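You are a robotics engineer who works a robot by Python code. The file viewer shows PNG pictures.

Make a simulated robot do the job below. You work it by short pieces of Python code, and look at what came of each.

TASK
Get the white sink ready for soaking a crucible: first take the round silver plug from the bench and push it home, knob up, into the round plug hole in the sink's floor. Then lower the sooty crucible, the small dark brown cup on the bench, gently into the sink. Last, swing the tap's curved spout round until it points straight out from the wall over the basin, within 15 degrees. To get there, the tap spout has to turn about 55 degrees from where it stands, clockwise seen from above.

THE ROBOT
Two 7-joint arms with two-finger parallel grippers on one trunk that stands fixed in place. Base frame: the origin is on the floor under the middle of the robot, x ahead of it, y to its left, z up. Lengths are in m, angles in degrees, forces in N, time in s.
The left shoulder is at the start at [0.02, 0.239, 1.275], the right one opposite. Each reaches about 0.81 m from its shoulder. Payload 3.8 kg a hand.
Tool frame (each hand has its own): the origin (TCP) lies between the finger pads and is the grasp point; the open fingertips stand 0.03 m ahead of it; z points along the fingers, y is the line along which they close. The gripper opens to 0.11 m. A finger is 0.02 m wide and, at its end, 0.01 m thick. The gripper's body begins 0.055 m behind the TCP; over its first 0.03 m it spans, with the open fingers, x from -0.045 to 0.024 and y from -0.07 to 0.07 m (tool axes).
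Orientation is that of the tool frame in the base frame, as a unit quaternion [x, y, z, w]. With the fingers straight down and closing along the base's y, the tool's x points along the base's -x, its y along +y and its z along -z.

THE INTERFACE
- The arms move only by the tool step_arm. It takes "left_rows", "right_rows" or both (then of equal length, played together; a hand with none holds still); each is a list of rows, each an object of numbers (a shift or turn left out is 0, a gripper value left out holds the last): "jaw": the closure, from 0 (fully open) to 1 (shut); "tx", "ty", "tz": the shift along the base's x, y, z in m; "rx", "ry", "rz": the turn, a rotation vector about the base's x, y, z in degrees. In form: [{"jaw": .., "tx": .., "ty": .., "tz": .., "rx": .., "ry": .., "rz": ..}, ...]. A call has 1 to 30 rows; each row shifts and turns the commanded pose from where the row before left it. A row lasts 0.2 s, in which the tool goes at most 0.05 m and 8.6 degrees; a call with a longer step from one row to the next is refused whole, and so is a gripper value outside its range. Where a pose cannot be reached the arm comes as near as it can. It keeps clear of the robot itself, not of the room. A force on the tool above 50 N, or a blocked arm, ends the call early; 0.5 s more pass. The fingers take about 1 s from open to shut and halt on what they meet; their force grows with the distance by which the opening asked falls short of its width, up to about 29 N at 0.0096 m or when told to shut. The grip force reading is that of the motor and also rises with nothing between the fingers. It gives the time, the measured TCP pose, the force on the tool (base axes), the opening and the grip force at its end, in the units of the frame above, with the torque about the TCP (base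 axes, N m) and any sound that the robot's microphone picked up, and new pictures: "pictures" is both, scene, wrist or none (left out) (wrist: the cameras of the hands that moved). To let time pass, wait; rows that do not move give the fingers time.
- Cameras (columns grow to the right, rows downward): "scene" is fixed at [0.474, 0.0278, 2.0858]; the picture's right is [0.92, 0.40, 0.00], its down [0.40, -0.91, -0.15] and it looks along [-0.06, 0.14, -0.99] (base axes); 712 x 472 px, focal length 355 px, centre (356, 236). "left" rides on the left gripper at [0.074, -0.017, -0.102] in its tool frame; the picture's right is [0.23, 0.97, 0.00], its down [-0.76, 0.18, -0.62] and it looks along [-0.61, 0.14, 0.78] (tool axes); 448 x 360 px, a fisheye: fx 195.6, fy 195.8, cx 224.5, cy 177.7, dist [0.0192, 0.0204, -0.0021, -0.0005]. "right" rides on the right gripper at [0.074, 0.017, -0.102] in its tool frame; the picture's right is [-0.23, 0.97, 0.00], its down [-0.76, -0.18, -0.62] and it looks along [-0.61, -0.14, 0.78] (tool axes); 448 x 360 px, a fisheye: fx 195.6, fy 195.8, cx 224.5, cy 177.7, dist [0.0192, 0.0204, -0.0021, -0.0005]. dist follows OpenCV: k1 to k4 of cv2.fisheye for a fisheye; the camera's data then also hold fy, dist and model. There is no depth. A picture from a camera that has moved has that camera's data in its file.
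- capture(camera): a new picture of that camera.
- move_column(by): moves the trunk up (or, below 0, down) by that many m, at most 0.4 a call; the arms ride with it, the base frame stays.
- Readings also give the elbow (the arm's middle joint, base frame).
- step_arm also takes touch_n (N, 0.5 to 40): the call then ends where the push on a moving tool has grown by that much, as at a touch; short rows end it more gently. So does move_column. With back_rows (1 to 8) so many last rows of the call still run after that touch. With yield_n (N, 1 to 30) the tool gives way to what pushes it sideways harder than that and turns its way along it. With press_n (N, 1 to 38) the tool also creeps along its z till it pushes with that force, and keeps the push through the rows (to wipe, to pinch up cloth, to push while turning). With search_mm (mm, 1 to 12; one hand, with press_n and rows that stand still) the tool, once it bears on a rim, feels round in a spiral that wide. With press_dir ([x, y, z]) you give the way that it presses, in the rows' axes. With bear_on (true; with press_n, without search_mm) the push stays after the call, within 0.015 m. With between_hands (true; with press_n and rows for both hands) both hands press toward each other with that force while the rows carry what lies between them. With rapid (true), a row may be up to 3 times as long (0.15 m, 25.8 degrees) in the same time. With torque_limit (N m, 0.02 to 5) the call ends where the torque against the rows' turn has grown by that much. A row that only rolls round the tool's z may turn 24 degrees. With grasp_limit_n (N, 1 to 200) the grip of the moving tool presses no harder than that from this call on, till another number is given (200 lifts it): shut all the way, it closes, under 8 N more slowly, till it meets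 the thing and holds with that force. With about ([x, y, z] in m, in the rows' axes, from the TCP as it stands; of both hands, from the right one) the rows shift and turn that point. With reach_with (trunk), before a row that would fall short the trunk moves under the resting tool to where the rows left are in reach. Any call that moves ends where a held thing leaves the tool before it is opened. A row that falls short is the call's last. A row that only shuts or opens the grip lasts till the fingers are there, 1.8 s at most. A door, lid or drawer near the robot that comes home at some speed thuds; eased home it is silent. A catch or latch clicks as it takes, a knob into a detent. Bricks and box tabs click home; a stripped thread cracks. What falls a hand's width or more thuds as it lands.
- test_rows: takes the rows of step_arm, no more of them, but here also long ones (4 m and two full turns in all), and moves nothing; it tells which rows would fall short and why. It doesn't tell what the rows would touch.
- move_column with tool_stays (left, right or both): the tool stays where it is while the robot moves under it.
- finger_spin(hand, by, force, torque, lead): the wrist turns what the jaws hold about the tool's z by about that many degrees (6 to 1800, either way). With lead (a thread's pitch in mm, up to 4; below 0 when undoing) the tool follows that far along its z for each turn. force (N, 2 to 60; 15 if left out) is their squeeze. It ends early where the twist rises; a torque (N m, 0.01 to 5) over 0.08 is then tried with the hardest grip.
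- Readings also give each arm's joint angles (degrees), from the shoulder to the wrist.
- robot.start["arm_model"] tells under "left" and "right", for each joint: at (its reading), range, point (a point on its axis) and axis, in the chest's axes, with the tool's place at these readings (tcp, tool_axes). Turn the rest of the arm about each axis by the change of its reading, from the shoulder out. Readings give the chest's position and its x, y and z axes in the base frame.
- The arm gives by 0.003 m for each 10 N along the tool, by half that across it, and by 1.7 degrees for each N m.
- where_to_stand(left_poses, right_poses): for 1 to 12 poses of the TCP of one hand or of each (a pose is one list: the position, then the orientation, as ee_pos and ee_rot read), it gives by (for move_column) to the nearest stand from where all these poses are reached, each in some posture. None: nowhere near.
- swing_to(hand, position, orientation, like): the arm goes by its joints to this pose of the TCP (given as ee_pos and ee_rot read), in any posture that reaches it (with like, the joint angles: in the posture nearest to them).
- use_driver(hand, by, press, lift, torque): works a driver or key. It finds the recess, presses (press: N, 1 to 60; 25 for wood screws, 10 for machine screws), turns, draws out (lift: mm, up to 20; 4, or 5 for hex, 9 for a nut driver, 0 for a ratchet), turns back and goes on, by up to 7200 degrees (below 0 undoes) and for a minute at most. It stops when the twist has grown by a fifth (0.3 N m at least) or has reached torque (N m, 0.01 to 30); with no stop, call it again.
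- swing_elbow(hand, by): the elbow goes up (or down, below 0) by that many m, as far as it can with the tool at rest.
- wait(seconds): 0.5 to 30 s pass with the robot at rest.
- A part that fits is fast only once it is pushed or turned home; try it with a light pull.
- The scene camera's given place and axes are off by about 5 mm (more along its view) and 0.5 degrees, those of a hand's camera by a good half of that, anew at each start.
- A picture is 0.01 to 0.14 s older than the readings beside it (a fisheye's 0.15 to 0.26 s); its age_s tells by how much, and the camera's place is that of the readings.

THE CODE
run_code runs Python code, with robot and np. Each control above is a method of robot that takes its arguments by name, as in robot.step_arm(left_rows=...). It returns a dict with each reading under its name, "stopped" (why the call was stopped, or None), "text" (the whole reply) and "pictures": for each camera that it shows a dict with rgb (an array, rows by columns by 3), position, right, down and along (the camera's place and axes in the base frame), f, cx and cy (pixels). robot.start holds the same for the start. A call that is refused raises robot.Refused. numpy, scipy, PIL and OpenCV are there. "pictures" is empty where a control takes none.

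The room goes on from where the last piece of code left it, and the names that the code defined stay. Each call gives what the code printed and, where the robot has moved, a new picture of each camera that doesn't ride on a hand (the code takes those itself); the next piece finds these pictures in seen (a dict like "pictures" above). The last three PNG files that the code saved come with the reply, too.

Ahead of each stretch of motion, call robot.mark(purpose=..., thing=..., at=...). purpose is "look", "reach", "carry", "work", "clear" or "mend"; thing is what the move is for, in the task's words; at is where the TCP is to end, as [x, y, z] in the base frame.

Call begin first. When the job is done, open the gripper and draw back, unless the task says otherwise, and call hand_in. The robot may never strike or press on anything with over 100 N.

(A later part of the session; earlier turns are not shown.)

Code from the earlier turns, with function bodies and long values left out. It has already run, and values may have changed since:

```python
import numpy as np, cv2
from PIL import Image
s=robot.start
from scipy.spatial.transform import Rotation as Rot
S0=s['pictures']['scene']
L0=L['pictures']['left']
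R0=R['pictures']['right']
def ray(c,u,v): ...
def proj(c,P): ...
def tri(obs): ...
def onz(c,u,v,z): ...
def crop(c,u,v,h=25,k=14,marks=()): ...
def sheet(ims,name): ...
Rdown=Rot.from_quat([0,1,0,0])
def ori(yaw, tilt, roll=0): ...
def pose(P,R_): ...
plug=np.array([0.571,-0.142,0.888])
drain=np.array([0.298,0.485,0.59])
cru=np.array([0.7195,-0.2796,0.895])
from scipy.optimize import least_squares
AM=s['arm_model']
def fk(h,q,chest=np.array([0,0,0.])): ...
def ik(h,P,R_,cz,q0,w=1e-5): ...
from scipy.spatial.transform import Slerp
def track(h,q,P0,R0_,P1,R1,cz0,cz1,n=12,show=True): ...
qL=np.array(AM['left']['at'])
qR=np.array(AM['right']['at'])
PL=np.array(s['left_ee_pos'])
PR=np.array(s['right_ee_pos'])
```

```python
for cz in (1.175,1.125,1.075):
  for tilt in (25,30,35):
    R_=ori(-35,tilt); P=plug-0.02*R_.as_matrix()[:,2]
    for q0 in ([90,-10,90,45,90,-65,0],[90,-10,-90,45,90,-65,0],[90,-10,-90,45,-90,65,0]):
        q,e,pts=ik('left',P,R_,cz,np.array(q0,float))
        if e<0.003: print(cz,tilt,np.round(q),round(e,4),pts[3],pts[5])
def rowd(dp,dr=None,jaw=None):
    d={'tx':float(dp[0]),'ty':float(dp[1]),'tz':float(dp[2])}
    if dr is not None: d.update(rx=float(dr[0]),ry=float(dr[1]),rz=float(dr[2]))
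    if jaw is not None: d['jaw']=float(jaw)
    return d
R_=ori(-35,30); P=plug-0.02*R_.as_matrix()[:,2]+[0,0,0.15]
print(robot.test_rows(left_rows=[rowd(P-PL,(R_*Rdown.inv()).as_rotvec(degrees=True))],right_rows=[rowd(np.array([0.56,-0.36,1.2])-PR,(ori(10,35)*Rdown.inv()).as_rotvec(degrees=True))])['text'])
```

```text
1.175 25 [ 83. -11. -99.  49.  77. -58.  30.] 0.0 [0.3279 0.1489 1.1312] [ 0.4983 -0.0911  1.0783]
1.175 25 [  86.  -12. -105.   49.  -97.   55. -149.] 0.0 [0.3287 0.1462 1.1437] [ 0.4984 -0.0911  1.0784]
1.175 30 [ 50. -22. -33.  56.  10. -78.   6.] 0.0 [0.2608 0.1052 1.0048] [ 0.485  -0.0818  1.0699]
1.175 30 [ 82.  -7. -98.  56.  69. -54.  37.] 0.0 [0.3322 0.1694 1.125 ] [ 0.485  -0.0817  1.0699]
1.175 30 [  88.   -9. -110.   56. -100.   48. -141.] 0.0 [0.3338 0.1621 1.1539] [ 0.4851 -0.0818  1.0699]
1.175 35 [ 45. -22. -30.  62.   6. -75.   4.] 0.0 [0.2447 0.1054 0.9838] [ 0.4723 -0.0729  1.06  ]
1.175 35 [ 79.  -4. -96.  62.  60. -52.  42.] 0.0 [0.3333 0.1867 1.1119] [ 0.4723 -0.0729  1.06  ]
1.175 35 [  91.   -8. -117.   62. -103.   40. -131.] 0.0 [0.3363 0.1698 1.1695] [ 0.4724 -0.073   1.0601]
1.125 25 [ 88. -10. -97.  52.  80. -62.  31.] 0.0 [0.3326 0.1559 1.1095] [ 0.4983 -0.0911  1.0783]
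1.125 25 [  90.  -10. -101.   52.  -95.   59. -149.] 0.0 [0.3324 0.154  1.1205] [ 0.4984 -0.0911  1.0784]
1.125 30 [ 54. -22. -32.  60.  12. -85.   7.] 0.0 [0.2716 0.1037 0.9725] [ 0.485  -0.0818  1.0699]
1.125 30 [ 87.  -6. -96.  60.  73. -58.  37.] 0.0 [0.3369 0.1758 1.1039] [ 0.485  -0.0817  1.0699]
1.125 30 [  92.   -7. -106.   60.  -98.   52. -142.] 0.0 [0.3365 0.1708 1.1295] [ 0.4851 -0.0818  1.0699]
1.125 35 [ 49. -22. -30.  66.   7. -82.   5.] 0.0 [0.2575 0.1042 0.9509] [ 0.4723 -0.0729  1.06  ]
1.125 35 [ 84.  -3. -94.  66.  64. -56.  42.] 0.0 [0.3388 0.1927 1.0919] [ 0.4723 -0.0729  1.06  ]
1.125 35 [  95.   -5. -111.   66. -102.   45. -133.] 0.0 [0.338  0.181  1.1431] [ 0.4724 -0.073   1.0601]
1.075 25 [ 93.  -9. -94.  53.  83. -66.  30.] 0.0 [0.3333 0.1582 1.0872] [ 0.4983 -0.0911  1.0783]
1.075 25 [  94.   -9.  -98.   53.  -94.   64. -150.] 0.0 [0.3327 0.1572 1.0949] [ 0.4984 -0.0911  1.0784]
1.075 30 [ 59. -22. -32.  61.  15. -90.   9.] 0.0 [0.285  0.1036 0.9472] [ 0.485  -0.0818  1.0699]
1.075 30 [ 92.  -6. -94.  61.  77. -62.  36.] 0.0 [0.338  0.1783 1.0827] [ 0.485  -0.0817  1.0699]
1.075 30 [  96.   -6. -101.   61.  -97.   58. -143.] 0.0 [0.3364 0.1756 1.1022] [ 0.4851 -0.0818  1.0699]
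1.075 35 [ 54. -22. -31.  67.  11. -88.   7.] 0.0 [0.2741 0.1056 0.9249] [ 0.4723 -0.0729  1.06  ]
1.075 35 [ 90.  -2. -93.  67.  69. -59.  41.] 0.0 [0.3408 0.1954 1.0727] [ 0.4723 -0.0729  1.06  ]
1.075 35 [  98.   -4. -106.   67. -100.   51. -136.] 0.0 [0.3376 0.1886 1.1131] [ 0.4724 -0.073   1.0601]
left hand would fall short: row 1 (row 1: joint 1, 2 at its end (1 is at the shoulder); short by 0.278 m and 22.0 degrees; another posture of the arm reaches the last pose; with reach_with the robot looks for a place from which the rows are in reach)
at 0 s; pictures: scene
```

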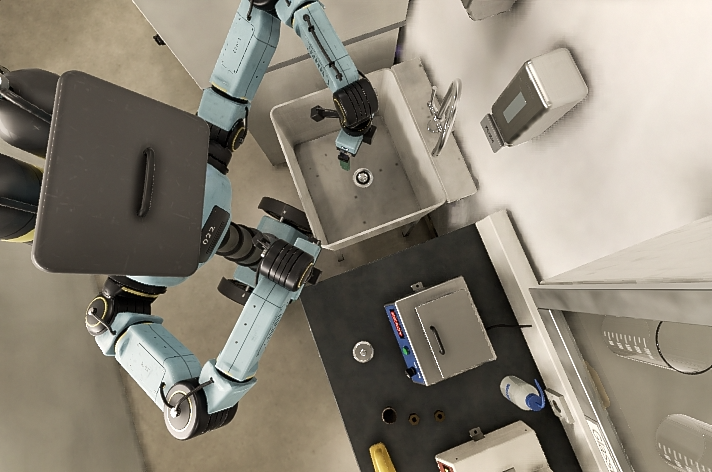

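```python
Rp=ori(-35,25); zp=Rp.as_matrix()[:,2]
Ppre=plug-0.02*zp-0.075*zp
print('pre',Ppre)
Ph=Ppre+[0,0,0.17]
q1,e,pts=ik('left',Ph,Rp,1.275,np.array([95,-5,-90,58,80,-70,25.]))
print(np.round(q1),e,pts[3],pts[5])
for t in np.linspace(0,1,11):
    p_,Rm,pts=fk('left',qL+(q1-qL)*t,np.array([0,0,1.275])); print(round(t,1),p_,Rm[:,2],pts[3],pts[5])
nw=np.array([np.cos(np.radians(-136.2)),np.sin(np.radians(-136.2)),0]); W0=np.array([0.727,0.525,0])
def onwall(c,u,v,off=0):
    o,d=ray(c,u,v); return o+d*((W0+off*nw-o)@nw)/(d@nw)
print('disp top back',onwall(S0,587,90),onwall(S0,566,47),'bottom back',onwall(S0,530,140))
print('tray',onwall(S0,494,151,0.12),onwall(S0,479,122,0.12))
print('towel',onwall(S0,510,10))
Rc=ori(5,38); zc=Rc.as_matrix()[:,2]
Cpre=cru-0.012*zc-0.13*zc+[0,-0.03,0.01]; print('Cpre',Cpre)
q=track('right',qR,PR,Rdown,Cpre+[0,0,0.17],Rc,1.275,1.275)
q=track('right',q,Cpre,Rc,cru-0.012*zc,Rc,1.105,1.105)
print(robot.test_rows(right_rows=[rowd(Cpre+[0,0,0.17]-PR,(Rc*Rdown.inv()).as_rotvec(degrees=True))])['text'])
```

```text
pre [ 0.5381 -0.119   0.9741]
[ 95.  -3. -90.  67.  80. -72.  36.] 7.984258703170618e-07 [0.3395 0.1947 1.303 ] [ 0.4723 -0.0729  1.3163]
0.0 [0.3295 0.3524 1.2542] [ 0.0004  0.0001 -1.    ] [0.0769 0.5125 1.4383] [0.3294 0.3524 1.4442]
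0.1 [0.345  0.4052 1.2374] [ 0.1093 -0.1706 -0.9793] [0.0484 0.5441 1.3788] [0.3242 0.4376 1.4234]
0.2 [0.3647 0.434  1.2002] [ 0.1923 -0.326  -0.9256] [0.0433 0.5597 1.3108] [0.3281 0.4959 1.376 ]
0.3 [0.3953 0.4295 1.1532] [ 0.2345 -0.4618 -0.8554] [0.0631 0.5582 1.2448] [0.3507 0.5172 1.3157]
0.4 [0.4364 0.389  1.1103] [ 0.2306 -0.5713 -0.7877] [0.1046 0.5398 1.1911] [0.3925 0.4975 1.26  ]
0.5 [0.4803 0.3169 1.0827] [ 0.1869 -0.6436 -0.7422] [0.1608 0.5057 1.1577] [0.4448 0.4391 1.2237]
0.6 [0.517  0.2235 1.0743] [ 0.1236 -0.6665 -0.7351] [0.2222 0.4579 1.1488] [0.4934 0.3502 1.2139]
0.7 [0.5389 0.1224 1.0819] [ 0.074  -0.6313 -0.772 ] [0.2785 0.3994 1.1645] [0.5248 0.2424 1.2285]
0.8 [0.5454 0.0266 1.0986] [ 0.0776 -0.5379 -0.8394] [0.3205 0.3337 1.2006] [0.5306 0.1288 1.258 ]
0.9 [ 0.5425 -0.0549  1.1192] [ 0.166  -0.3995 -0.9016] [0.3418 0.2642 1.2499] [0.5109 0.021  1.2905]
1.0 [ 0.5381 -0.119   1.1441] [ 0.3462 -0.2424 -0.9063] [0.3395 0.1947 1.303 ] [ 0.4723 -0.0729  1.3163]
disp top back [0.7173 0.5351 1.4799] [0.6536 0.6016 1.4815] bottom back [0.7177 0.5347 1.2622]
tray [0.6363 0.4462 1.3113] [0.581  0.5038 1.3031]
towel [0.539  0.7211 1.3936]
Cpre [ 0.6324 -0.3172  1.0169]
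[  97.   49.  -90.   82. -105.   63. -148.] 0.0 elbow [ 0.2516 -0.4633  1.3035] wrist [ 0.5159 -0.3275  1.3366]
[  86.   31.  -91.   54. -105.   49. -156.] 0.0 elbow [ 0.3111 -0.3785  1.0815] wrist [ 0.5956 -0.2905  1.0542]
every row is in reach
at 0 s; pictures: scene
```

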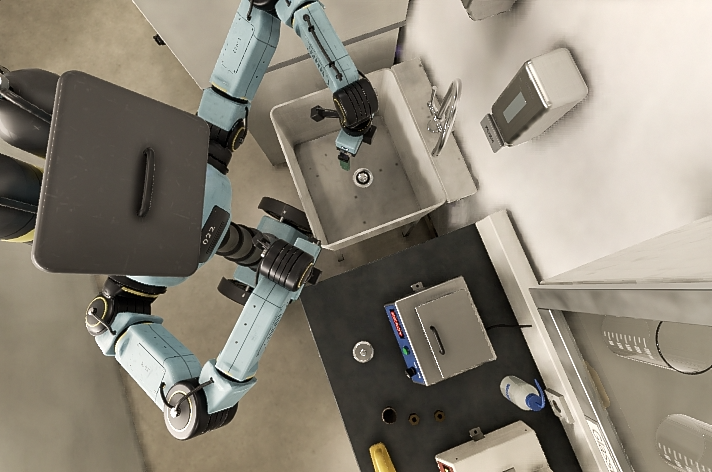

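```python
piv=np.array([0.497,0.688,0.]); tip=np.array([0.524,0.494,1.065])
def spout_pts(ang,r=0.197,z0=1.10,ztip=1.06,piv=piv):
    d=np.array([np.cos(np.radians(ang)),np.sin(np.radians(ang)),0]); Z=np.array([0,0,1.])
    o=[piv+Z*z for z in np.linspace(0.87,z0,12)]
    o+=[piv+d*r/2*(1-np.cos(a))+Z*(z0+r/2*np.sin(a)) for a in np.linspace(0,np.pi,20)]
    o+=[piv+d*r+Z*z for z in np.linspace(z0,ztip,4)]
    return np.array(o)
SP=spout_pts(-82)
sheet([crop(S0,440,120,50,9,[proj(S0,x) for x in SP])],'a.png')
HS=[([0,0,-0.19],0.055),([0,0,-0.135],0.05),([0,0.06,-0.08],0.04),([0,-0.06,-0.08],0.04),([0.074,0,-0.102],0.04),([-0.06,0,-0.11],0.03),([0,0.06,0.02],0.015),([0,-0.06,0.02],0.015)]
def clear(p_,Rm,pts,obs):
    c=[(p_+Rm@np.array(o),r) for o,r in HS]+[(pts[3]+(pts[5]-pts[3])*t,0.055) for t in np.linspace(0,1,7)]
    return min(np.min(np.linalg.norm(obs-x,axis=1))-r-0.011 for x,r in c)
for Ph in ([0.538,-0.119,1.144],[0.46,-0.03,1.22],[0.42,0.0,1.25],[0.42,0.05,1.25],[0.46,-0.05,1.26]):
    q1,e,pts=ik('left',np.array(Ph),Rp,1.275,np.array([100,5,-80,80,80,-80,25.]))
    cl=[];zz=[]
    for t in np.linspace(0,1,31):
        p_,Rm,pt=fk('left',qL+(q1-qL)*t,np.array([0,0,1.275])); cl.append(clear(p_,Rm,pt,SP)); zz.append(p_[2])
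    print(Ph,np.round(q1),round(e,4),pts[3],pts[5],'clear',round(min(cl),3),'zmin',round(min(zz),3))
```

```text
[0.538, -0.119, 1.144] [ 92.  -3. -85.  67.  75. -75.  36.] 0.0 [0.3404 0.194  1.288 ] [ 0.4722 -0.0729  1.3162] clear 0.029 zmin 1.069
[0.46, -0.03, 1.22] [ 99.  16. -79.  98.  82. -85.  48.] 0.0 [0.3332 0.3017 1.3278] [0.3942 0.0161 1.3922] clear 0.105 zmin 1.152
[0.42, 0.0, 1.25] [102.  22. -77. 108.  87. -88.  52.] 0.0 [0.3213 0.3335 1.3464] [0.3542 0.0461 1.4222] clear 0.131 zmin 1.179
[0.42, 0.05, 1.25] [102.  31. -76. 113.  88. -88.  49.] 0.0 [0.3043 0.3793 1.3403] [0.3542 0.0961 1.4222] clear 0.14 zmin 1.186
[0.46, -0.05, 1.26] [103.  12. -77.  92.  85. -87.  46.] 0.0 [0.3322 0.2773 1.3518] [ 0.3942 -0.0039  1.4322] clear 0.1 zmin 1.169
at 0 s; pictures: a.png
```

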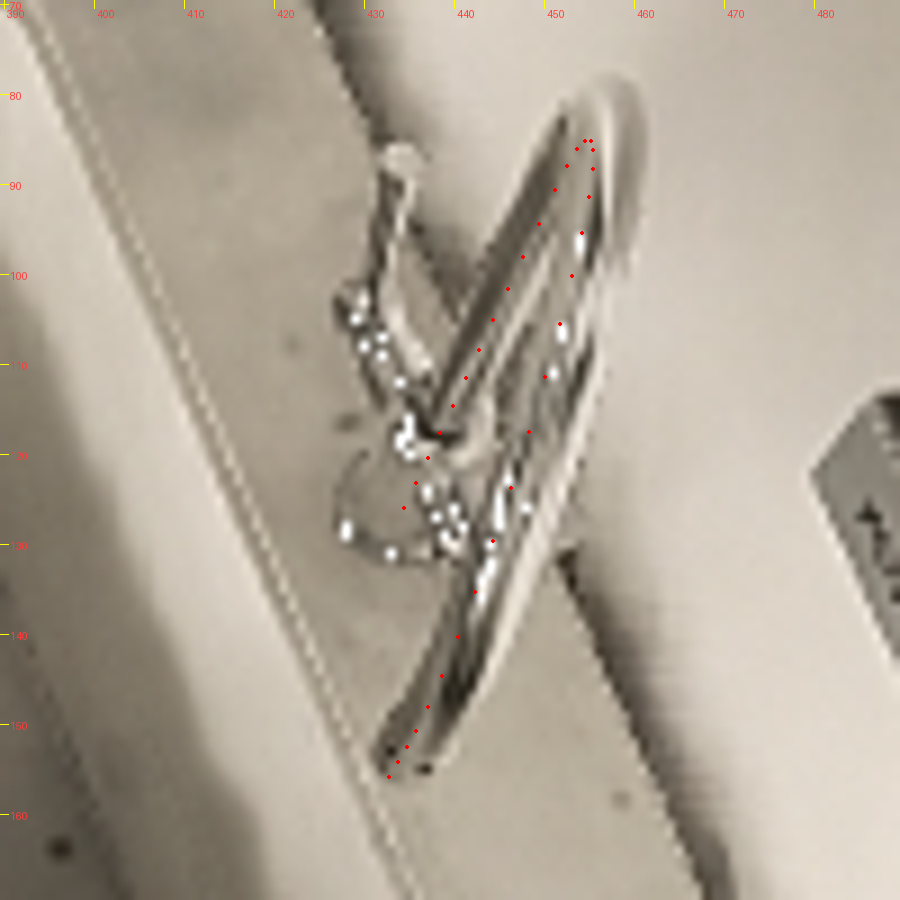

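```python
from scipy.interpolate import CubicSpline, PchipInterpolator
state=dict(s)
def upd(r,show=True):
    for k,v in r.items():
        if k not in('pictures',): state[k]=v
    if show: print(r['text'])
    return r
def cur(h): return np.array(state[h+'_ee_pos']),Rot.from_quat(state[h+'_ee_rot'])
def mkrows(h,wps,R1=None,jaw=None,n=None,vmax=0.04,wmax=7.,jaw0=None,start=None,rot_span=(0,1),jaw_span=(0,0.8),blend=0.06):
    P0,R0_=start if start is not None else cur(h)
    W=np.array([P0]+[np.array(w,float) for w in wps])
    # polyline with rounded corners
    pts=[W[0]]
    for i in range(1,len(W)-1):
        a=W[i]-W[i-1]; b=W[i+1]-W[i]
        la=min(blend,np.linalg.norm(a)*0.5); lb=min(blend,np.linalg.norm(b)*0.5)
        A=W[i]-a/np.linalg.norm(a)*la; B=W[i]+b/np.linalg.norm(b)*lb
        for t in np.linspace(0,1,12): pts.append((1-t)**2*A+2*t*(1-t)*W[i]+t*t*B)
    pts.append(W[-1]); pts=np.array(pts)
    sl=np.r_[0,np.cumsum(np.linalg.norm(np.diff(pts,axis=0),axis=1)+1e-9)]; Ltot=sl[-1]
    rv=(R1*R0_.inv()).as_rotvec(degrees=True) if R1 is not None else np.zeros(3)
    def build(n):
        k=min(3,n//2); v=np.ones(n)
        for i in range(k): v[i]=v[-1-i]=(i+1)/(k+1)
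        u=np.r_[0,np.cumsum(v)]/v.sum()
        Q=np.array([np.interp(u*Ltot,sl,pts[:,j]) for j in range(3)]).T
        ur=np.clip((u-rot_span[0])/(rot_span[1]-rot_span[0]),0,1)
        return u,np.diff(Q,axis=0),np.diff(ur)[:,None]*rv
    if n is None:
        n=1
        while True:
            u,dP,dR=build(n)
            if np.linalg.norm(dP,axis=1).max()<=vmax and np.linalg.norm(dR,axis=1).max()<=wmax: break
            n+=1
    u,dP,dR=build(n)
    if jaw0 is None: jaw0=float(np.clip(1-state[h+'_gripper_width']/0.11,0,1))
    rows=[]
    for i in range(n):
        j=None if jaw is None else jaw0+(jaw-jaw0)*np.clip((u[i+1]-jaw_span[0])/(jaw_span[1]-jaw_span[0]),0,1)
        rows.append(rowd(dP[i],dR[i],j))
    return rows
def J(w): return 1-w/0.11
def big(c,k=2): return Image.fromarray(c['rgb']).resize((c['rgb'].shape[1]*k,c['rgb'].shape[0]*k),Image.LANCZOS)
Rc=ori(0,38); zc=Rc.as_matrix()[:,2]
Cpre=cru-0.142*zc+[0,-0.035,0.01]
tgt=Cpre+[0,0,0.17]
robot.mark(purpose='reach',thing='sooty crucible',at=[float(x) for x in tgt])
r=upd(robot.step_arm(right_rows=mkrows('right',[tgt],Rc,jaw=J(0.08),vmax=0.045),pictures='wrist'))
R1=r['pictures']['right']; big(R1).save('right.png')
Ph=np.array([0.47,-0.05,1.22])
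q1,e,pts=ik('left',Ph,Rp,1.275,np.array([100,5,-80,80,80,-80,25.]))
robot.mark(purpose='reach',thing='round silver plug',at=[float(x) for x in Ph])
r=upd(robot.swing_to(hand='left',position=[float(x) for x in Ph],orientation=[float(x) for x in Rp.as_quat()],like=[float(x) for x in q1]))
L1=robot.capture(camera='left')['pictures']['left']; big(L1).save('left.png')
```

```text
time: 3.1
left_ee_pos: [0.3294, 0.3519, 1.254]
left_ee_rot: [0.0, 1.0, 0.0, 0.0]
left_force: [0.4, -0.7, -0.7]
left_torque: [-0.03, 0.01, 0.01]
left_gripper_width: 0.1101
left_grasp_force: 0.0
left_joint angles: [-10.4, 119.6, 26.6, 118.0, 122.2, -88.1, 37.2]
left_elbow: [0.0762, 0.5124, 1.4381]
right_ee_pos: [0.6315, -0.314, 1.1869]
right_ee_rot: [-0.002, 0.946, 0.002, 0.325]
right_force: [0.5, 0.4, -0.4]
right_torque: [-0.03, 0.0, -0.04]
right_gripper_width: 0.0789
right_grasp_force: 0.1
right_joint angles: [98.3, 48.1, -91.7, 82.7, -107.6, 64.2, -141.3]
right_elbow: [0.2545, -0.4576, 1.307]
right joints allow a turn about the tool's z of: [320.0, -30.0]
trunk travel left (down, up): [-0.372, 0.198]
chest position: [-0.0012, 0.0005, 1.2751]
chest axes: [[1.0, 0.0, 0.0], [0.0, 1.0, -0.0001], [0.0, 0.0001, 1.0]]
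time: 7.2
left_ee_pos: [0.4717, -0.05, 1.2204]
left_ee_rot: [0.293, 0.931, -0.065, 0.206]
left_force: [0.5, 0.2, -0.1]
left_torque: [-0.03, -0.02, 0.01]
left_gripper_width: 0.1101
left_grasp_force: 0.0
left_joint angles: [98.3, 12.4, -79.5, 93.1, 80.8, -84.5, 46.4]
left_elbow: [0.3365, 0.2791, 1.3275]
right_ee_pos: [0.6314, -0.314, 1.1868]
right_ee_rot: [-0.002, 0.946, 0.002, 0.325]
right_force: [0.6, 0.3, 0.4]
right_torque: [-0.03, 0.0, 0.01]
right_gripper_width: 0.0789
right_grasp_force: 0.1
right_joint angles: [98.2, 48.2, -91.8, 82.8, -107.7, 64.1, -141.1]
right_elbow: [0.2543, -0.4617, 1.3113]
trunk travel left (down, up): [-0.372, 0.198]
chest position: [0.0001, 0.0005, 1.2753]
chest axes: [[1.0, 0.0, 0.0], [0.0, 1.0, -0.0001], [0.0, 0.0001, 1.0]]
at 7 s; pictures: scene, right.png, left.png
```

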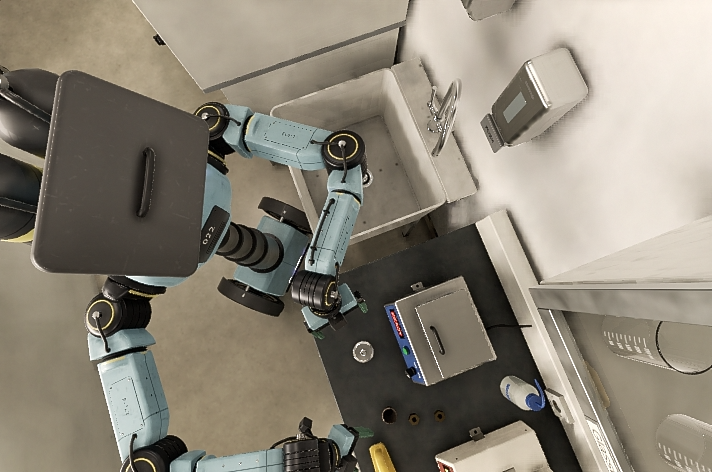

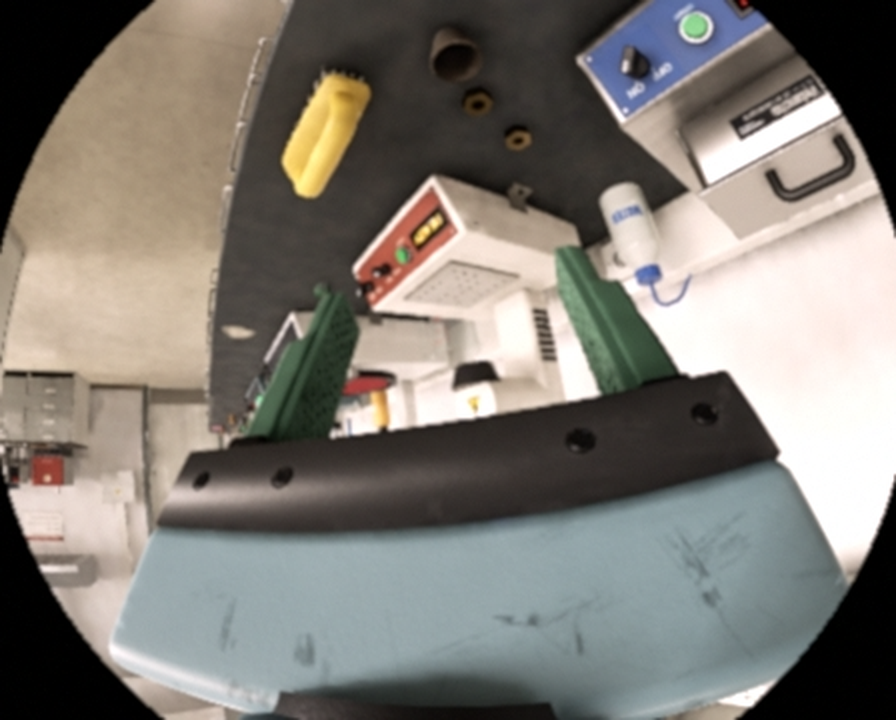

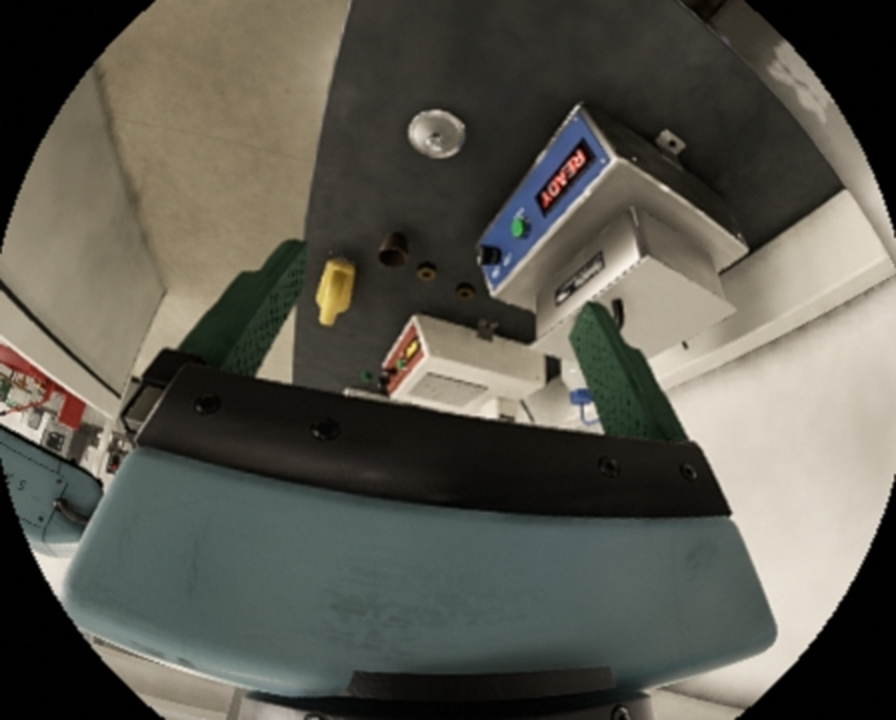

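```python
Ppre=plug-0.085*zp
robot.mark(purpose='reach',thing='round silver plug',at=[float(x) for x in Ppre])
r=upd(robot.move_column(by=-0.17),False); print(r['stopped'],cur('left')[0],cur('right')[0])
rows=mkrows('left',[Ppre],Rp,jaw=J(0.05),vmax=0.03)
r=upd(robot.step_arm(left_rows=rows))
L2=robot.capture(camera='left')['pictures']['left']; big(L2).save('left.png')
R2=robot.capture(camera='right')['pictures']['right']; big(R2).save('right.png')
u,v=proj(L2,plug); crop(L2,u,v,45,10).save('a.png')
```

```text
None [ 0.4695 -0.0495  1.0514] [ 0.6312 -0.3145  1.0177]
time: 11.9
left_ee_pos: [0.5408, -0.1214, 0.9651]
left_ee_rot: [0.293, 0.932, -0.064, 0.205]
left_force: [0.3, 0.8, -0.2]
left_torque: [-0.01, 0.02, -0.02]
left_gripper_width: 0.05
left_grasp_force: 0.0
left_joint angles: [90.5, -3.6, -84.6, 65.2, 74.2, -74.6, 35.1]
left_elbow: [0.3382, 0.1881, 1.1123]
right_ee_pos: [0.6318, -0.3149, 1.0176]
right_ee_rot: [-0.002, 0.946, 0.002, 0.325]
right_force: [-0.5, 0.1, -0.7]
right_torque: [-0.01, 0.01, 0.02]
right_gripper_width: 0.0789
right_grasp_force: 0.1
right_joint angles: [99.2, 48.1, -93.3, 82.8, -107.0, 63.5, -140.9]
right_elbow: [0.2543, -0.4623, 1.1436]
left joints allow a turn about the tool's z of: [200.0, -140.0]
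trunk travel left (down, up): [-0.202, 0.368]
chest position: [-0.0005, 0.0012, 1.1053]
chest axes: [[1.0, 0.0, 0.0], [0.0, 1.0, 0.0], [0.0, 0.0, 1.0]]
at 12 s; pictures: scene, left.png, right.png, a.png
```

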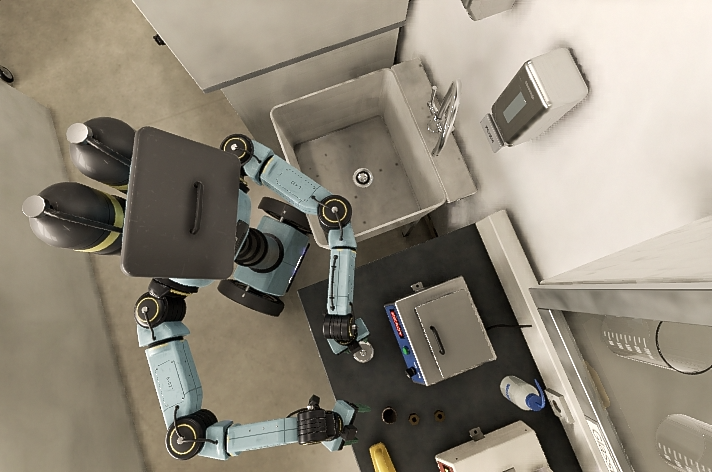

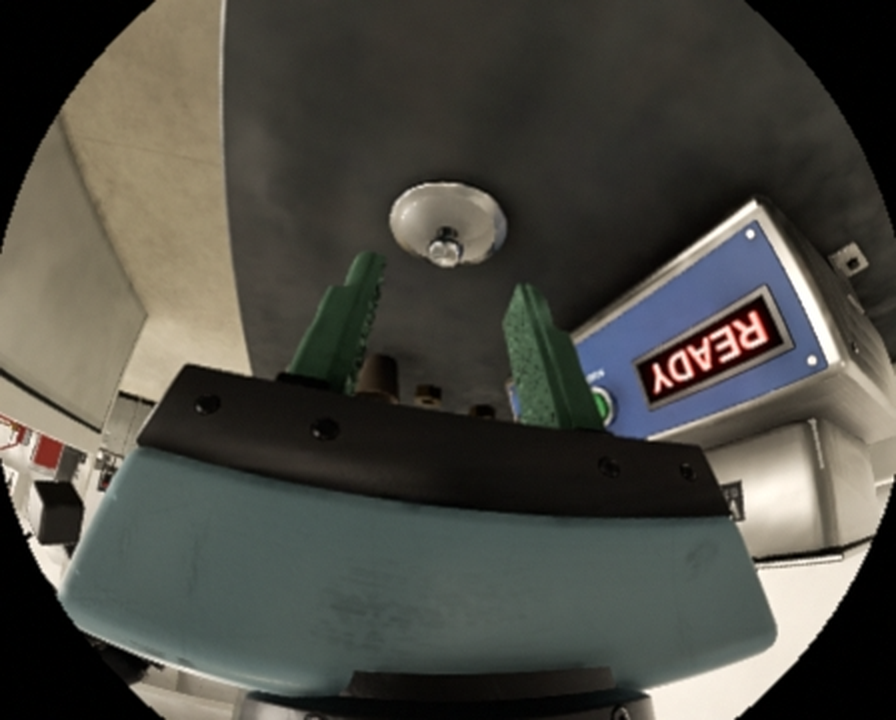

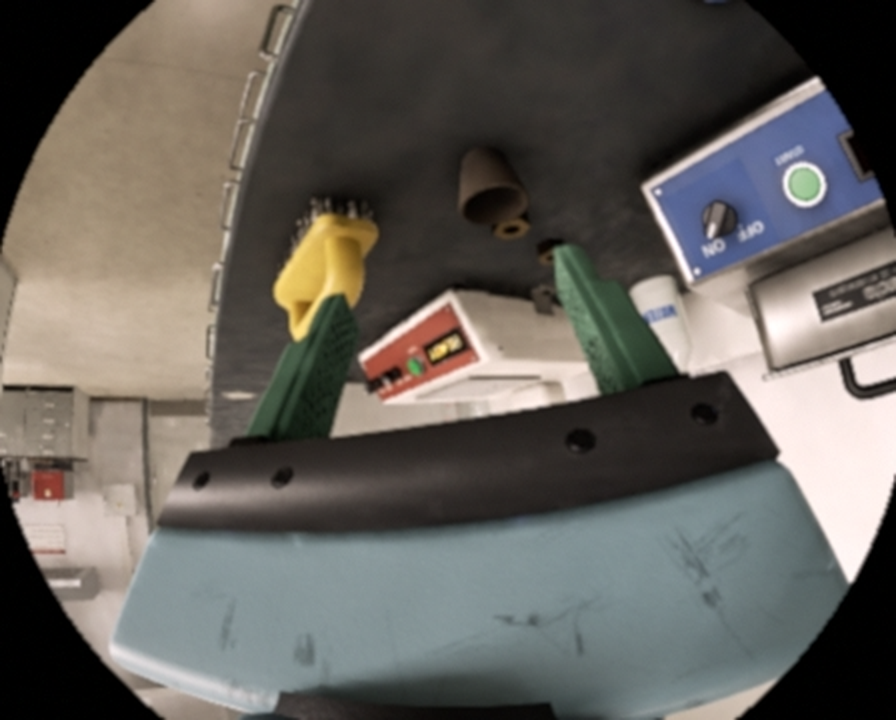

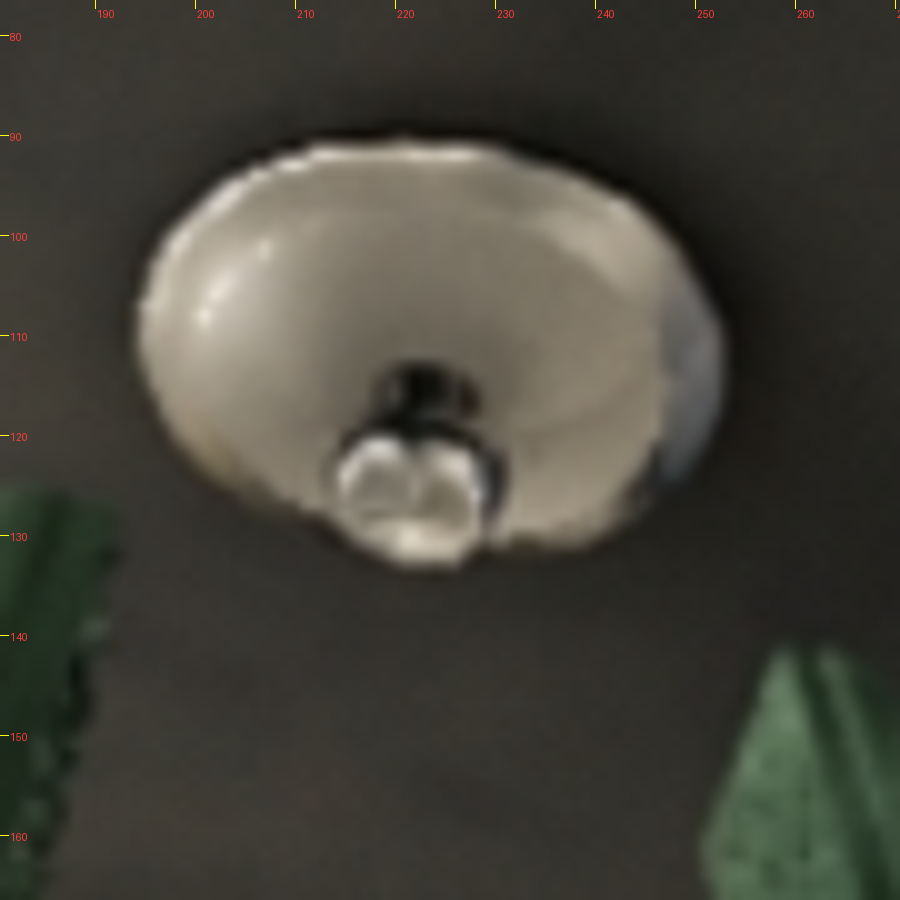

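```python
S1=seen['scene']
def at(c,P,h=14,k=12): 
    u,v=proj(c,P); return crop(c,u,v,h,k,[(u,v)])
nut=np.array([0.8019,-0.2647,0.8815])
btn,_=tri([(S0,405,350),(R0,218.5,190),(L1,260,114),(R2,402,92)]); print(btn,_)
tab,_=tri([(S0,417,285.5),(R0,275.5,157),(L1,335.5,71.5),(L2,426,131)]); print(tab,_)
def grid(ims,name,ncol):
    w=max(i.width for i in ims);h=max(i.height for i in ims)
    o=Image.new('RGB',(w*ncol,h*((len(ims)+ncol-1)//ncol)))
    for n,i in enumerate(ims): o.paste(i,(w*(n%ncol),h*(n//ncol)))
    o.save(name)
grid([at(c,nut) for c in (L1,R1,R2,L2)]+[at(c,tab) for c in (S0,R0,L1,L2)],'a.png',4)
grid([at(c,btn) for c in (S0,L0,R0,L1,R1,R2)],'b.png',3)
sheet([at(L1,plug,20,12),at(R1,cru,20,12),at(R2,cru,30,10)],'c.png')
```

```text
[ 0.6889 -0.079   0.9385] [array([0.5, 1.4]), array([-0.2, -0.1]), array([ 0.6, -0.9]), array([ 1.8, -0.3])]
[0.6594 0.1241 0.8614] [array([0.1, 1.9]), array([0.1, 0.6]), array([ 1.4, -0.9]), array([ 1.6, -1.7])]
at 12 s; pictures: a.png, b.png, c.png
```

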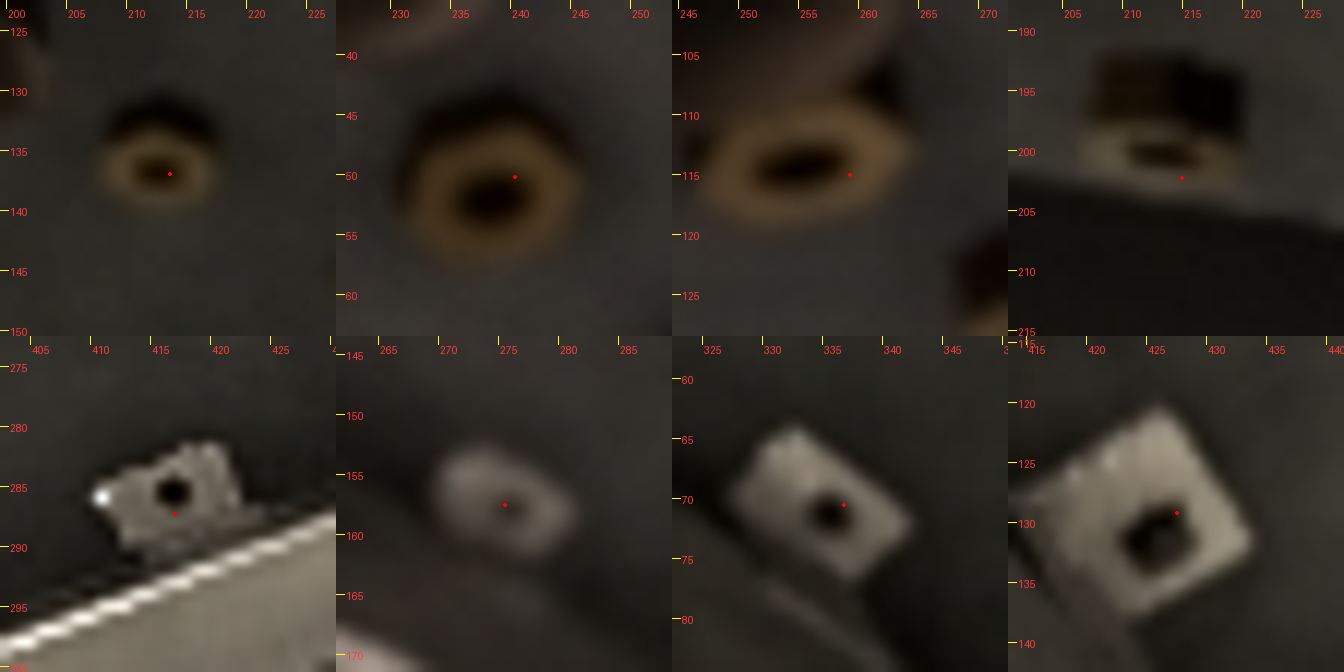

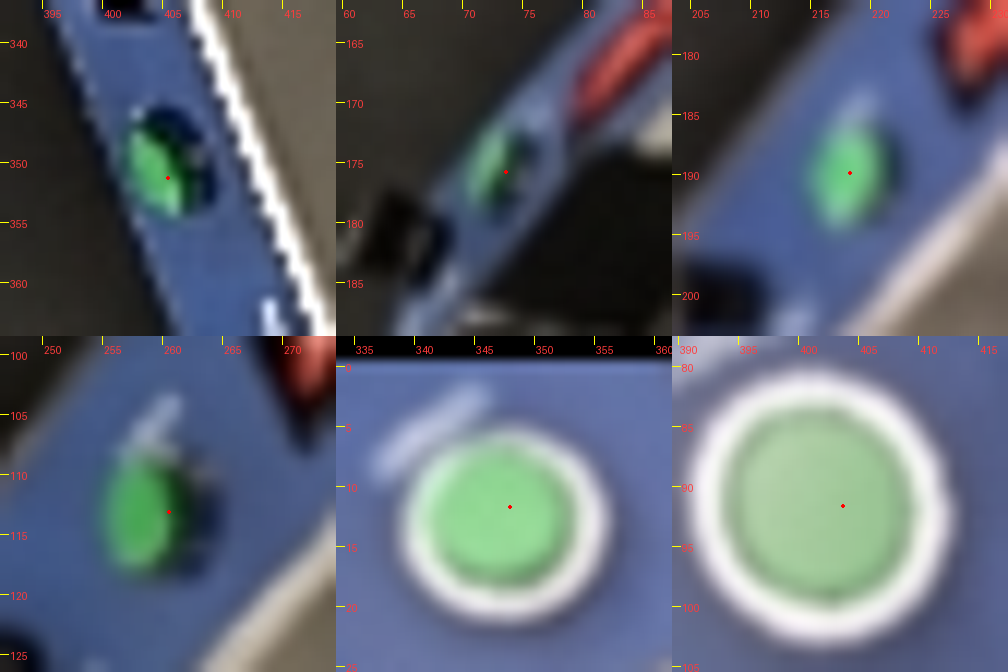

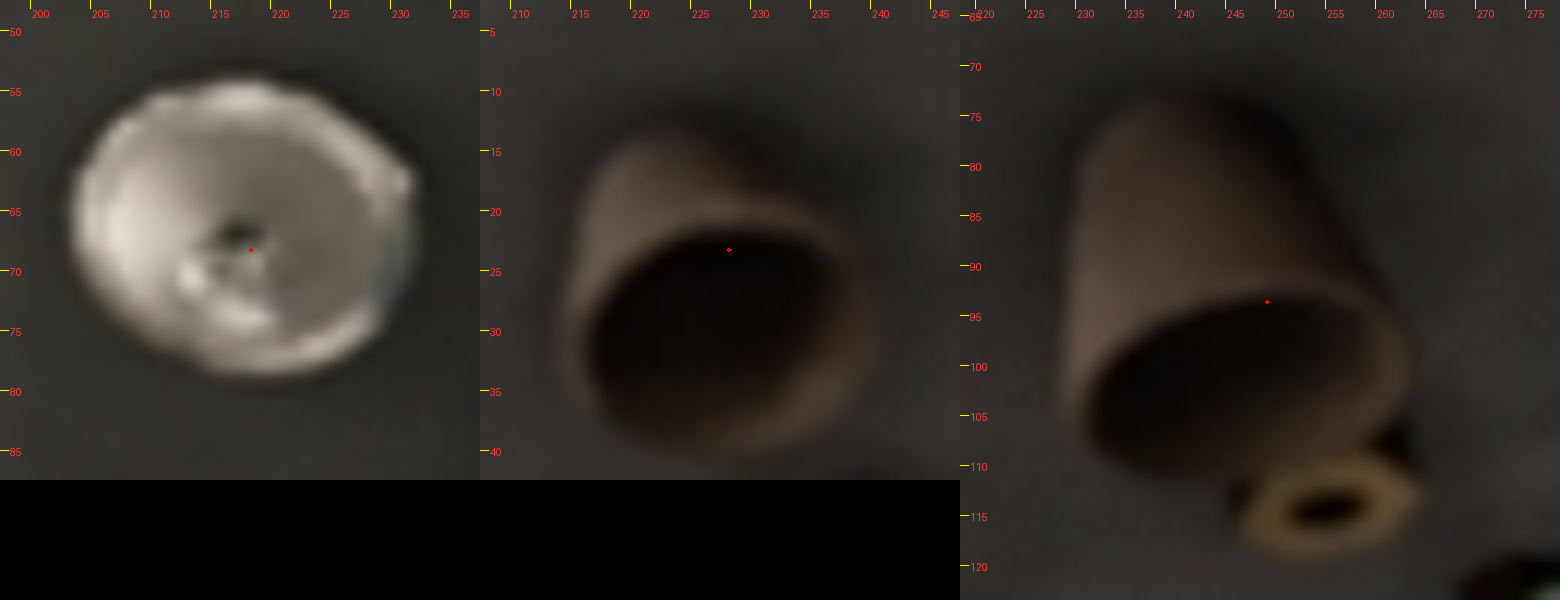

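```python
for c,n in ((S0,'S'),(S1,'S'),(L0,'L'),(L1,'L'),(L2,'L'),(R0,'R'),(R1,'R'),(R2,'R')): c['cam']=n
OBS={
'nut':[(S0,413.6,419),(L0,53.3,180.5),(R0,181,208.2),(L1,212.6,136.8),(R1,238.5,52),(R2,255.2,114.3),(L2,213.4,200.4)],
'tab':[(S0,417,285.5),(R0,275.8,157.8),(L1,335.7,71.3),(L2,426.2,131.4)],
'btn':[(S0,404.3,350.6),(L0,72,175.2),(R0,218,189.9),(L1,257.9,113.3),(R1,346.8,12.3),(R2,401.6,91.3)],
'cru':[(S0,388.7,415.5),(L0,40.5,168.3),(R0,167.9,199.7),(R1,227.4,30.2),(R2,246,101.2)],
'knob':[(S0,362.7,352.2),(L0,59,136),(R0,189.8,156.7),(L1,217,71.3),(L2,222.2,125.7)],
'drain':[(S0,362.4,177.2),(L0,258.6,63.9),(R0,331.2,34.5)],
's1':[(S0,380,169.6),(L0,269.3,81.7),(R0,344.5,47.3)],
's2':[(S0,355.3,196.3),(L0,235,59.7),(R0,311.5,37.3)],
'tip':[(S0,434.5,153),(L0,264.5,199),(R0,418.5,135)],
'collar':[(S0,440,116),(L0,319.5,169),(R0,430,103.5)],
's3':[(S0,428.2,116.5),(L0,322.2,148.7),(R0,419.3,87)],
}
CAL={k:np.zeros(6) for k in 'SLR'}
def fix(c,cal=None):
    x=(cal or CAL)[c['cam']]
    M=np.array([c['right'],c['down'],c['along']]).T
    M2=M@Rot.from_rotvec(x[:3]).as_matrix()
    o=dict(c); o['position']=c['position']+M@x[3:]; o['right'],o['down'],o['along']=M2.T
    return o
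def bundle(extra=None):
    global CAL,PT
    names=list(OBS); x0=np.r_[np.zeros(18),np.concatenate([tri(OBS[n])[0] for n in names])]
    sig=np.r_[[np.radians(.5)]*3,.005,.005,.01,[np.radians(.3)]*3,[.003]*3,[np.radians(.3)]*3,[.003]*3]
    def f(x):
        cal={k:x[6*i:6*i+6] for i,k in enumerate('SLR')}; o=[x[:18]/sig]
        for i,n in enumerate(names):
            for c,u,v in OBS[n]: o.append((proj(fix(c,cal),x[18+3*i:21+3*i])-[u,v])/0.45)
        return np.concatenate(o)
    r_=least_squares(f,x0,x_scale=0.01,loss='soft_l1')
    CAL={k:r_.x[6*i:6*i+6] for i,k in enumerate('SLR')}
    PT={n:r_.x[18+3*i:21+3*i] for i,n in enumerate(names)}
    sd=np.sqrt(np.diag(np.linalg.inv(r_.jac.T@r_.jac)))
    for k in CAL: print(k,np.degrees(CAL[k][:3]),CAL[k][3:])
    for i,n in enumerate(names): print(n,PT[n],'sd',sd[18+3*i:21+3*i],'res',[round(float(np.linalg.norm(proj(fix(c),PT[n])-[u,v])),1) for c,u,v in OBS[n]])
bundle()
edge=[(194.3,109),(197.5,99.5),(204,94),(212,91),(221,90.3),(230,91.3),(243,96.3),(249,102.5),(253,112),(251.5,121),(245,128),(237,131.3),(207,126.5),(199,120.5),(195.5,115)]
def circ(c,edge,z):
    Q=np.array([onz(c,u,v,z)[:2] for u,v in edge])
    r_=least_squares(lambda x:np.linalg.norm(Q-x[:2],axis=1)-x[2],np.r_[Q.mean(0),0.03]); return r_.x,np.std(r_.fun)
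e1=[(203.5,65),(206,58.7),(211,55.2),(218,54),(224,55.8),(231.7,62),(232,69),(229,75),(220,78.8),(211,76.5),(205.5,72)]
for z in (0.87,0.875,0.88,0.885): print(z,circ(fix(L2),edge,z),circ(fix(L1),e1,z))
P,Rm=cur('left')
mk=[proj(fix(L2),P+Rm.apply([x,y,z])) for x in (-.01,0,.01) for y in (-.025,.025) for z in (0,.015,.03)]
crop(L2,222,150,70,7,mk).save('a.png')
```

```text
S [-0.5735  0.0458 -1.0752] [-0.0014 -0.0001  0.0056]
L [-0.1147  0.3083 -0.1299] [ 0.0021  0.0018 -0.0005]
R [-0.0633 -0.1    -0.3378] [0.0004 0.0025 0.0021]
nut [ 0.8169 -0.2713  0.8729] sd [0.0025 0.0022 0.0027] res [0.4, 0.3, 0.2, 0.3, 0.2, 0.2, 0.4]
tab [0.6603 0.1233 0.8664] sd [0.0023 0.0024 0.0029] res [0.2, 0.4, 0.2, 0.0]
btn [ 0.6932 -0.0822  0.9375] sd [0.0019 0.0021 0.0026] res [0.2, 0.1, 0.1, 0.1, 0.3, 0.1]
cru [ 0.7343 -0.2866  0.8997] sd [0.0025 0.0021 0.0028] res [0.1, 0.3, 0.3, 0.4, 0.3]
knob [ 0.5828 -0.1481  0.8841] sd [0.0024 0.0021 0.0031] res [0.3, 0.3, 0.2, 0.3, 0.0]
drain [0.2996 0.4858 0.5544] sd [0.0031 0.0038 0.0094] res [0.2, 0.1, 0.2]
s1 [0.3568 0.5497 0.5543] sd [0.0033 0.0044 0.0095] res [0.1, 0.1, 0.1]
s2 [0.308  0.3927 0.5544] sd [0.003  0.003  0.0086] res [0.1, 0.2, 0.1]
tip [0.5218 0.4898 1.0662] sd [0.0032 0.003  0.0032] res [0.2, 0.2, 0.3]
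collar [0.4935 0.6799 0.9344] sd [0.0038 0.0053 0.0067] res [0.3, 0.8, 1.3]
s3 [0.4584 0.7021 0.862 ] sd [0.0035 0.0051 0.0059] res [0.3, 0.2, 0.4]
0.87 (array([ 0.578 , -0.1457,  0.0329]), np.float64(0.0005195776245970792)) (array([ 0.5795, -0.1455,  0.0343]), np.float64(0.0005397370384677721))
0.875 (array([ 0.5737, -0.1434,  0.0319]), np.float64(0.0005032640969272893)) (array([ 0.577 , -0.1438,  0.0339]), np.float64(0.0005332097949828323))
0.88 (array([ 0.5694, -0.141 ,  0.0309]), np.float64(0.00048695056925750267)) (array([ 0.5745, -0.142 ,  0.0335]), np.float64(0.0005266825514978689))
0.885 (array([ 0.5651, -0.1387,  0.0298]), np.float64(0.0004706370415877145)) (array([ 0.572 , -0.1402,  0.0331]), np.float64(0.0005201553080129122))
at 12 s; pictures: a.png
```

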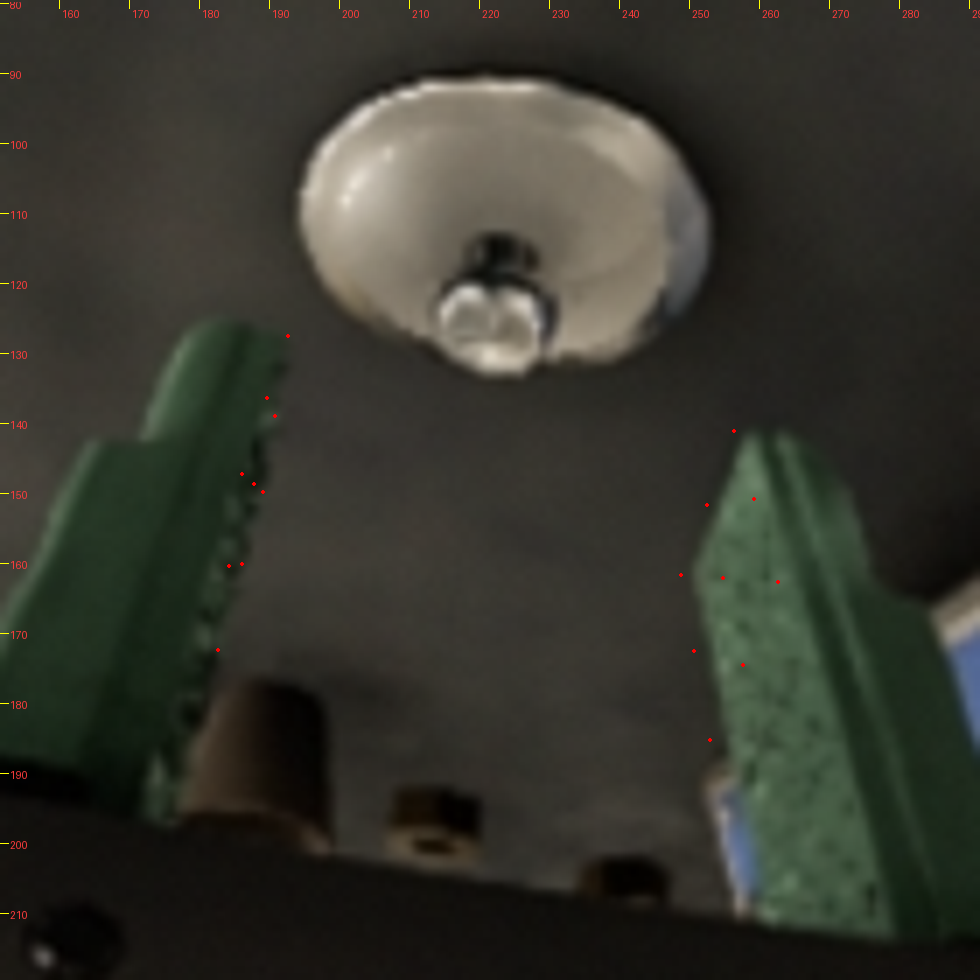

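```python
knob=PT['knob']; G=knob-Rp.apply([0.002,0,0.0195]); print(G)
robot.mark(purpose='reach',thing='round silver plug',at=[float(x) for x in G])
print(robot.test_rows(left_rows=mkrows('left',[G],Rp))['text'])
def brief(r,h='left'):
    upd(r,False); print('t',r['time'],'stop',r['stopped'],'pos',r[h+'_ee_pos'],'rot',r[h+'_ee_rot'],'F',r[h+'_force'],'T',r[h+'_torque'],'w',r[h+'_gripper_width'],'g',r[h+'_grasp_force'],'q',r[h+'_joint angles'],'elb',r[h+'_elbow'],'cz',r['chest position'][2])
    for l in r['text'].split('\n'):
        if not l.startswith(('time','left_','right_','trunk','chest','left joints','right joints')): print('  >>',l)
    return r
def cap(h):
    c=robot.capture(camera=h)['pictures'][h]; c['cam']=h[0].upper(); return c
r=brief(robot.step_arm(left_rows=mkrows('left',[G-0.02*zp],Rp,jaw=J(0.038),vmax=0.018)))
L3=cap('left')
P,Rm=cur('left'); w=state['left_gripper_width']/2
mk=[proj(fix(L3),P+Rm.apply([x,y,z])) for x in (-.01,.01) for y in (-w,w) for z in (.03,)]+[proj(fix(L3),knob)]
crop(L3,222,145,50,10,mk).save('a.png')
```

```text
[ 0.5775 -0.1444  0.9026]
every row is in reach
t 13.4 stop None pos [0.5725, -0.1394, 0.9193] rot [0.293, 0.931, -0.062, 0.209] F [0.5, 0.0, -0.2] T [0.0, 0.03, 0.01] w 0.0392 g 0.0 q [86.2, -11.0, -85.5, 48.9, 72.5, -68.8, 26.6] elb [0.3306, 0.1474, 1.0889] cz 1.1052
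at 13 s; pictures: scene, a.png
```

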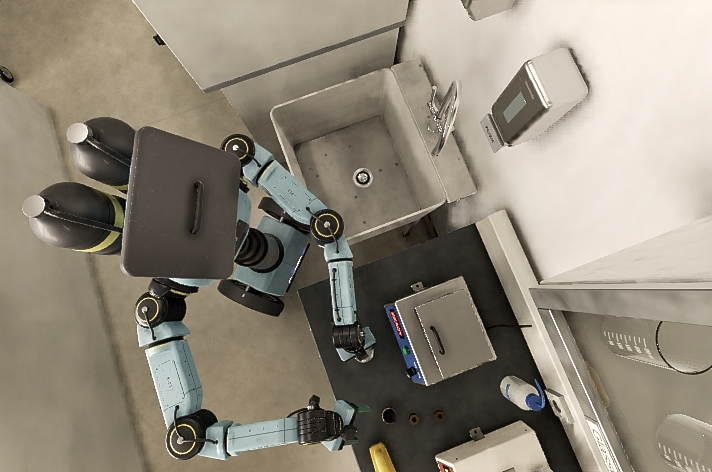

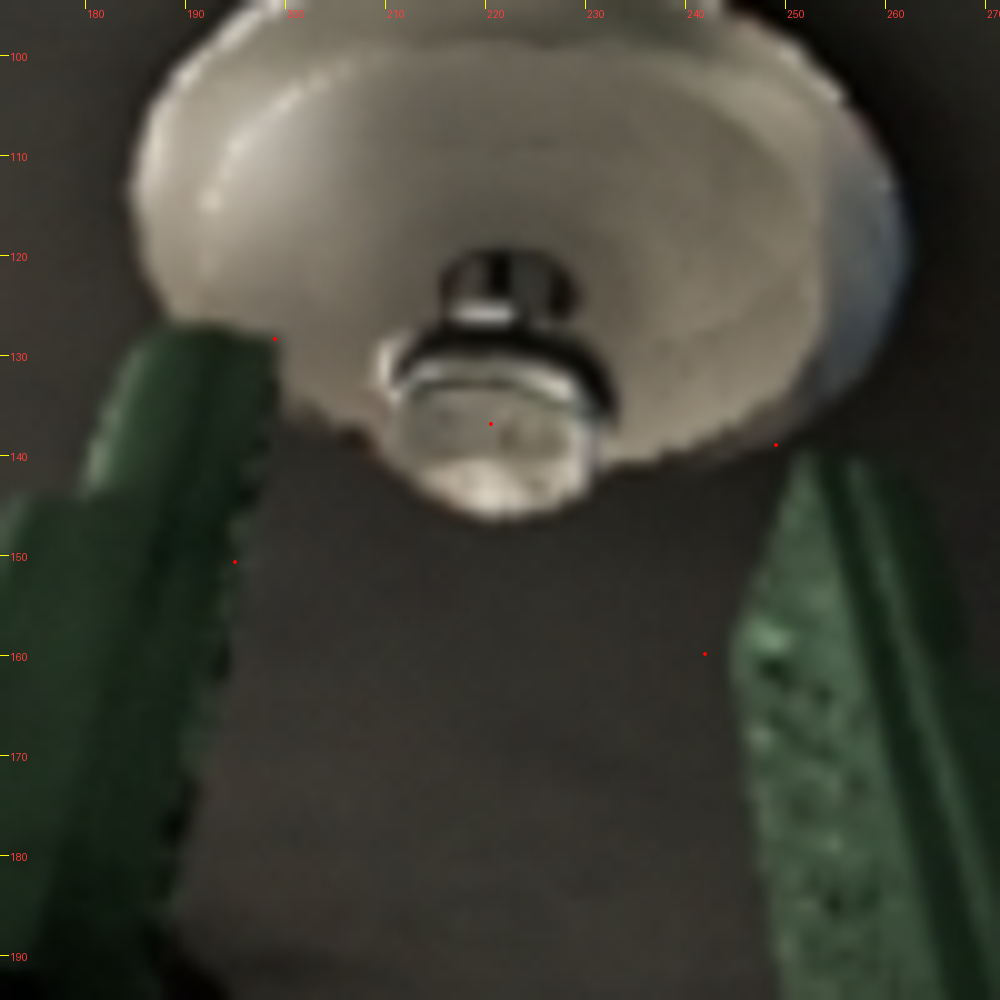

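```python
OBS['knob'].append((L3,221.2,136.3))
G2=G+Rp.apply([0,-0.0006,0])
r=brief(robot.step_arm(left_rows=mkrows('left',[G2],Rp,vmax=0.006),touch_n=3))
L4=cap('left')
P,Rm=cur('left')
crop(L4,222,145,55,9,[proj(fix(L4),knob)]).save('a.png')
print('knob in tool',Rm.inv().apply(knob-P))
```

```text
t 14.9 stop None pos [0.5773, -0.1458, 0.9009] rot [0.294, 0.931, -0.066, 0.205] F [0.7, 0.4, -0.3] T [-0.01, -0.02, 0.02] w 0.0392 g 0.1 q [84.4, -13.6, -85.5, 43.7, 72.3, -67.1, 24.1] elb [0.3229, 0.1319, 1.0768] cz 1.1052
knob in tool [0.0018 0.0013 0.0177]
at 15 s; pictures: scene, a.png
```

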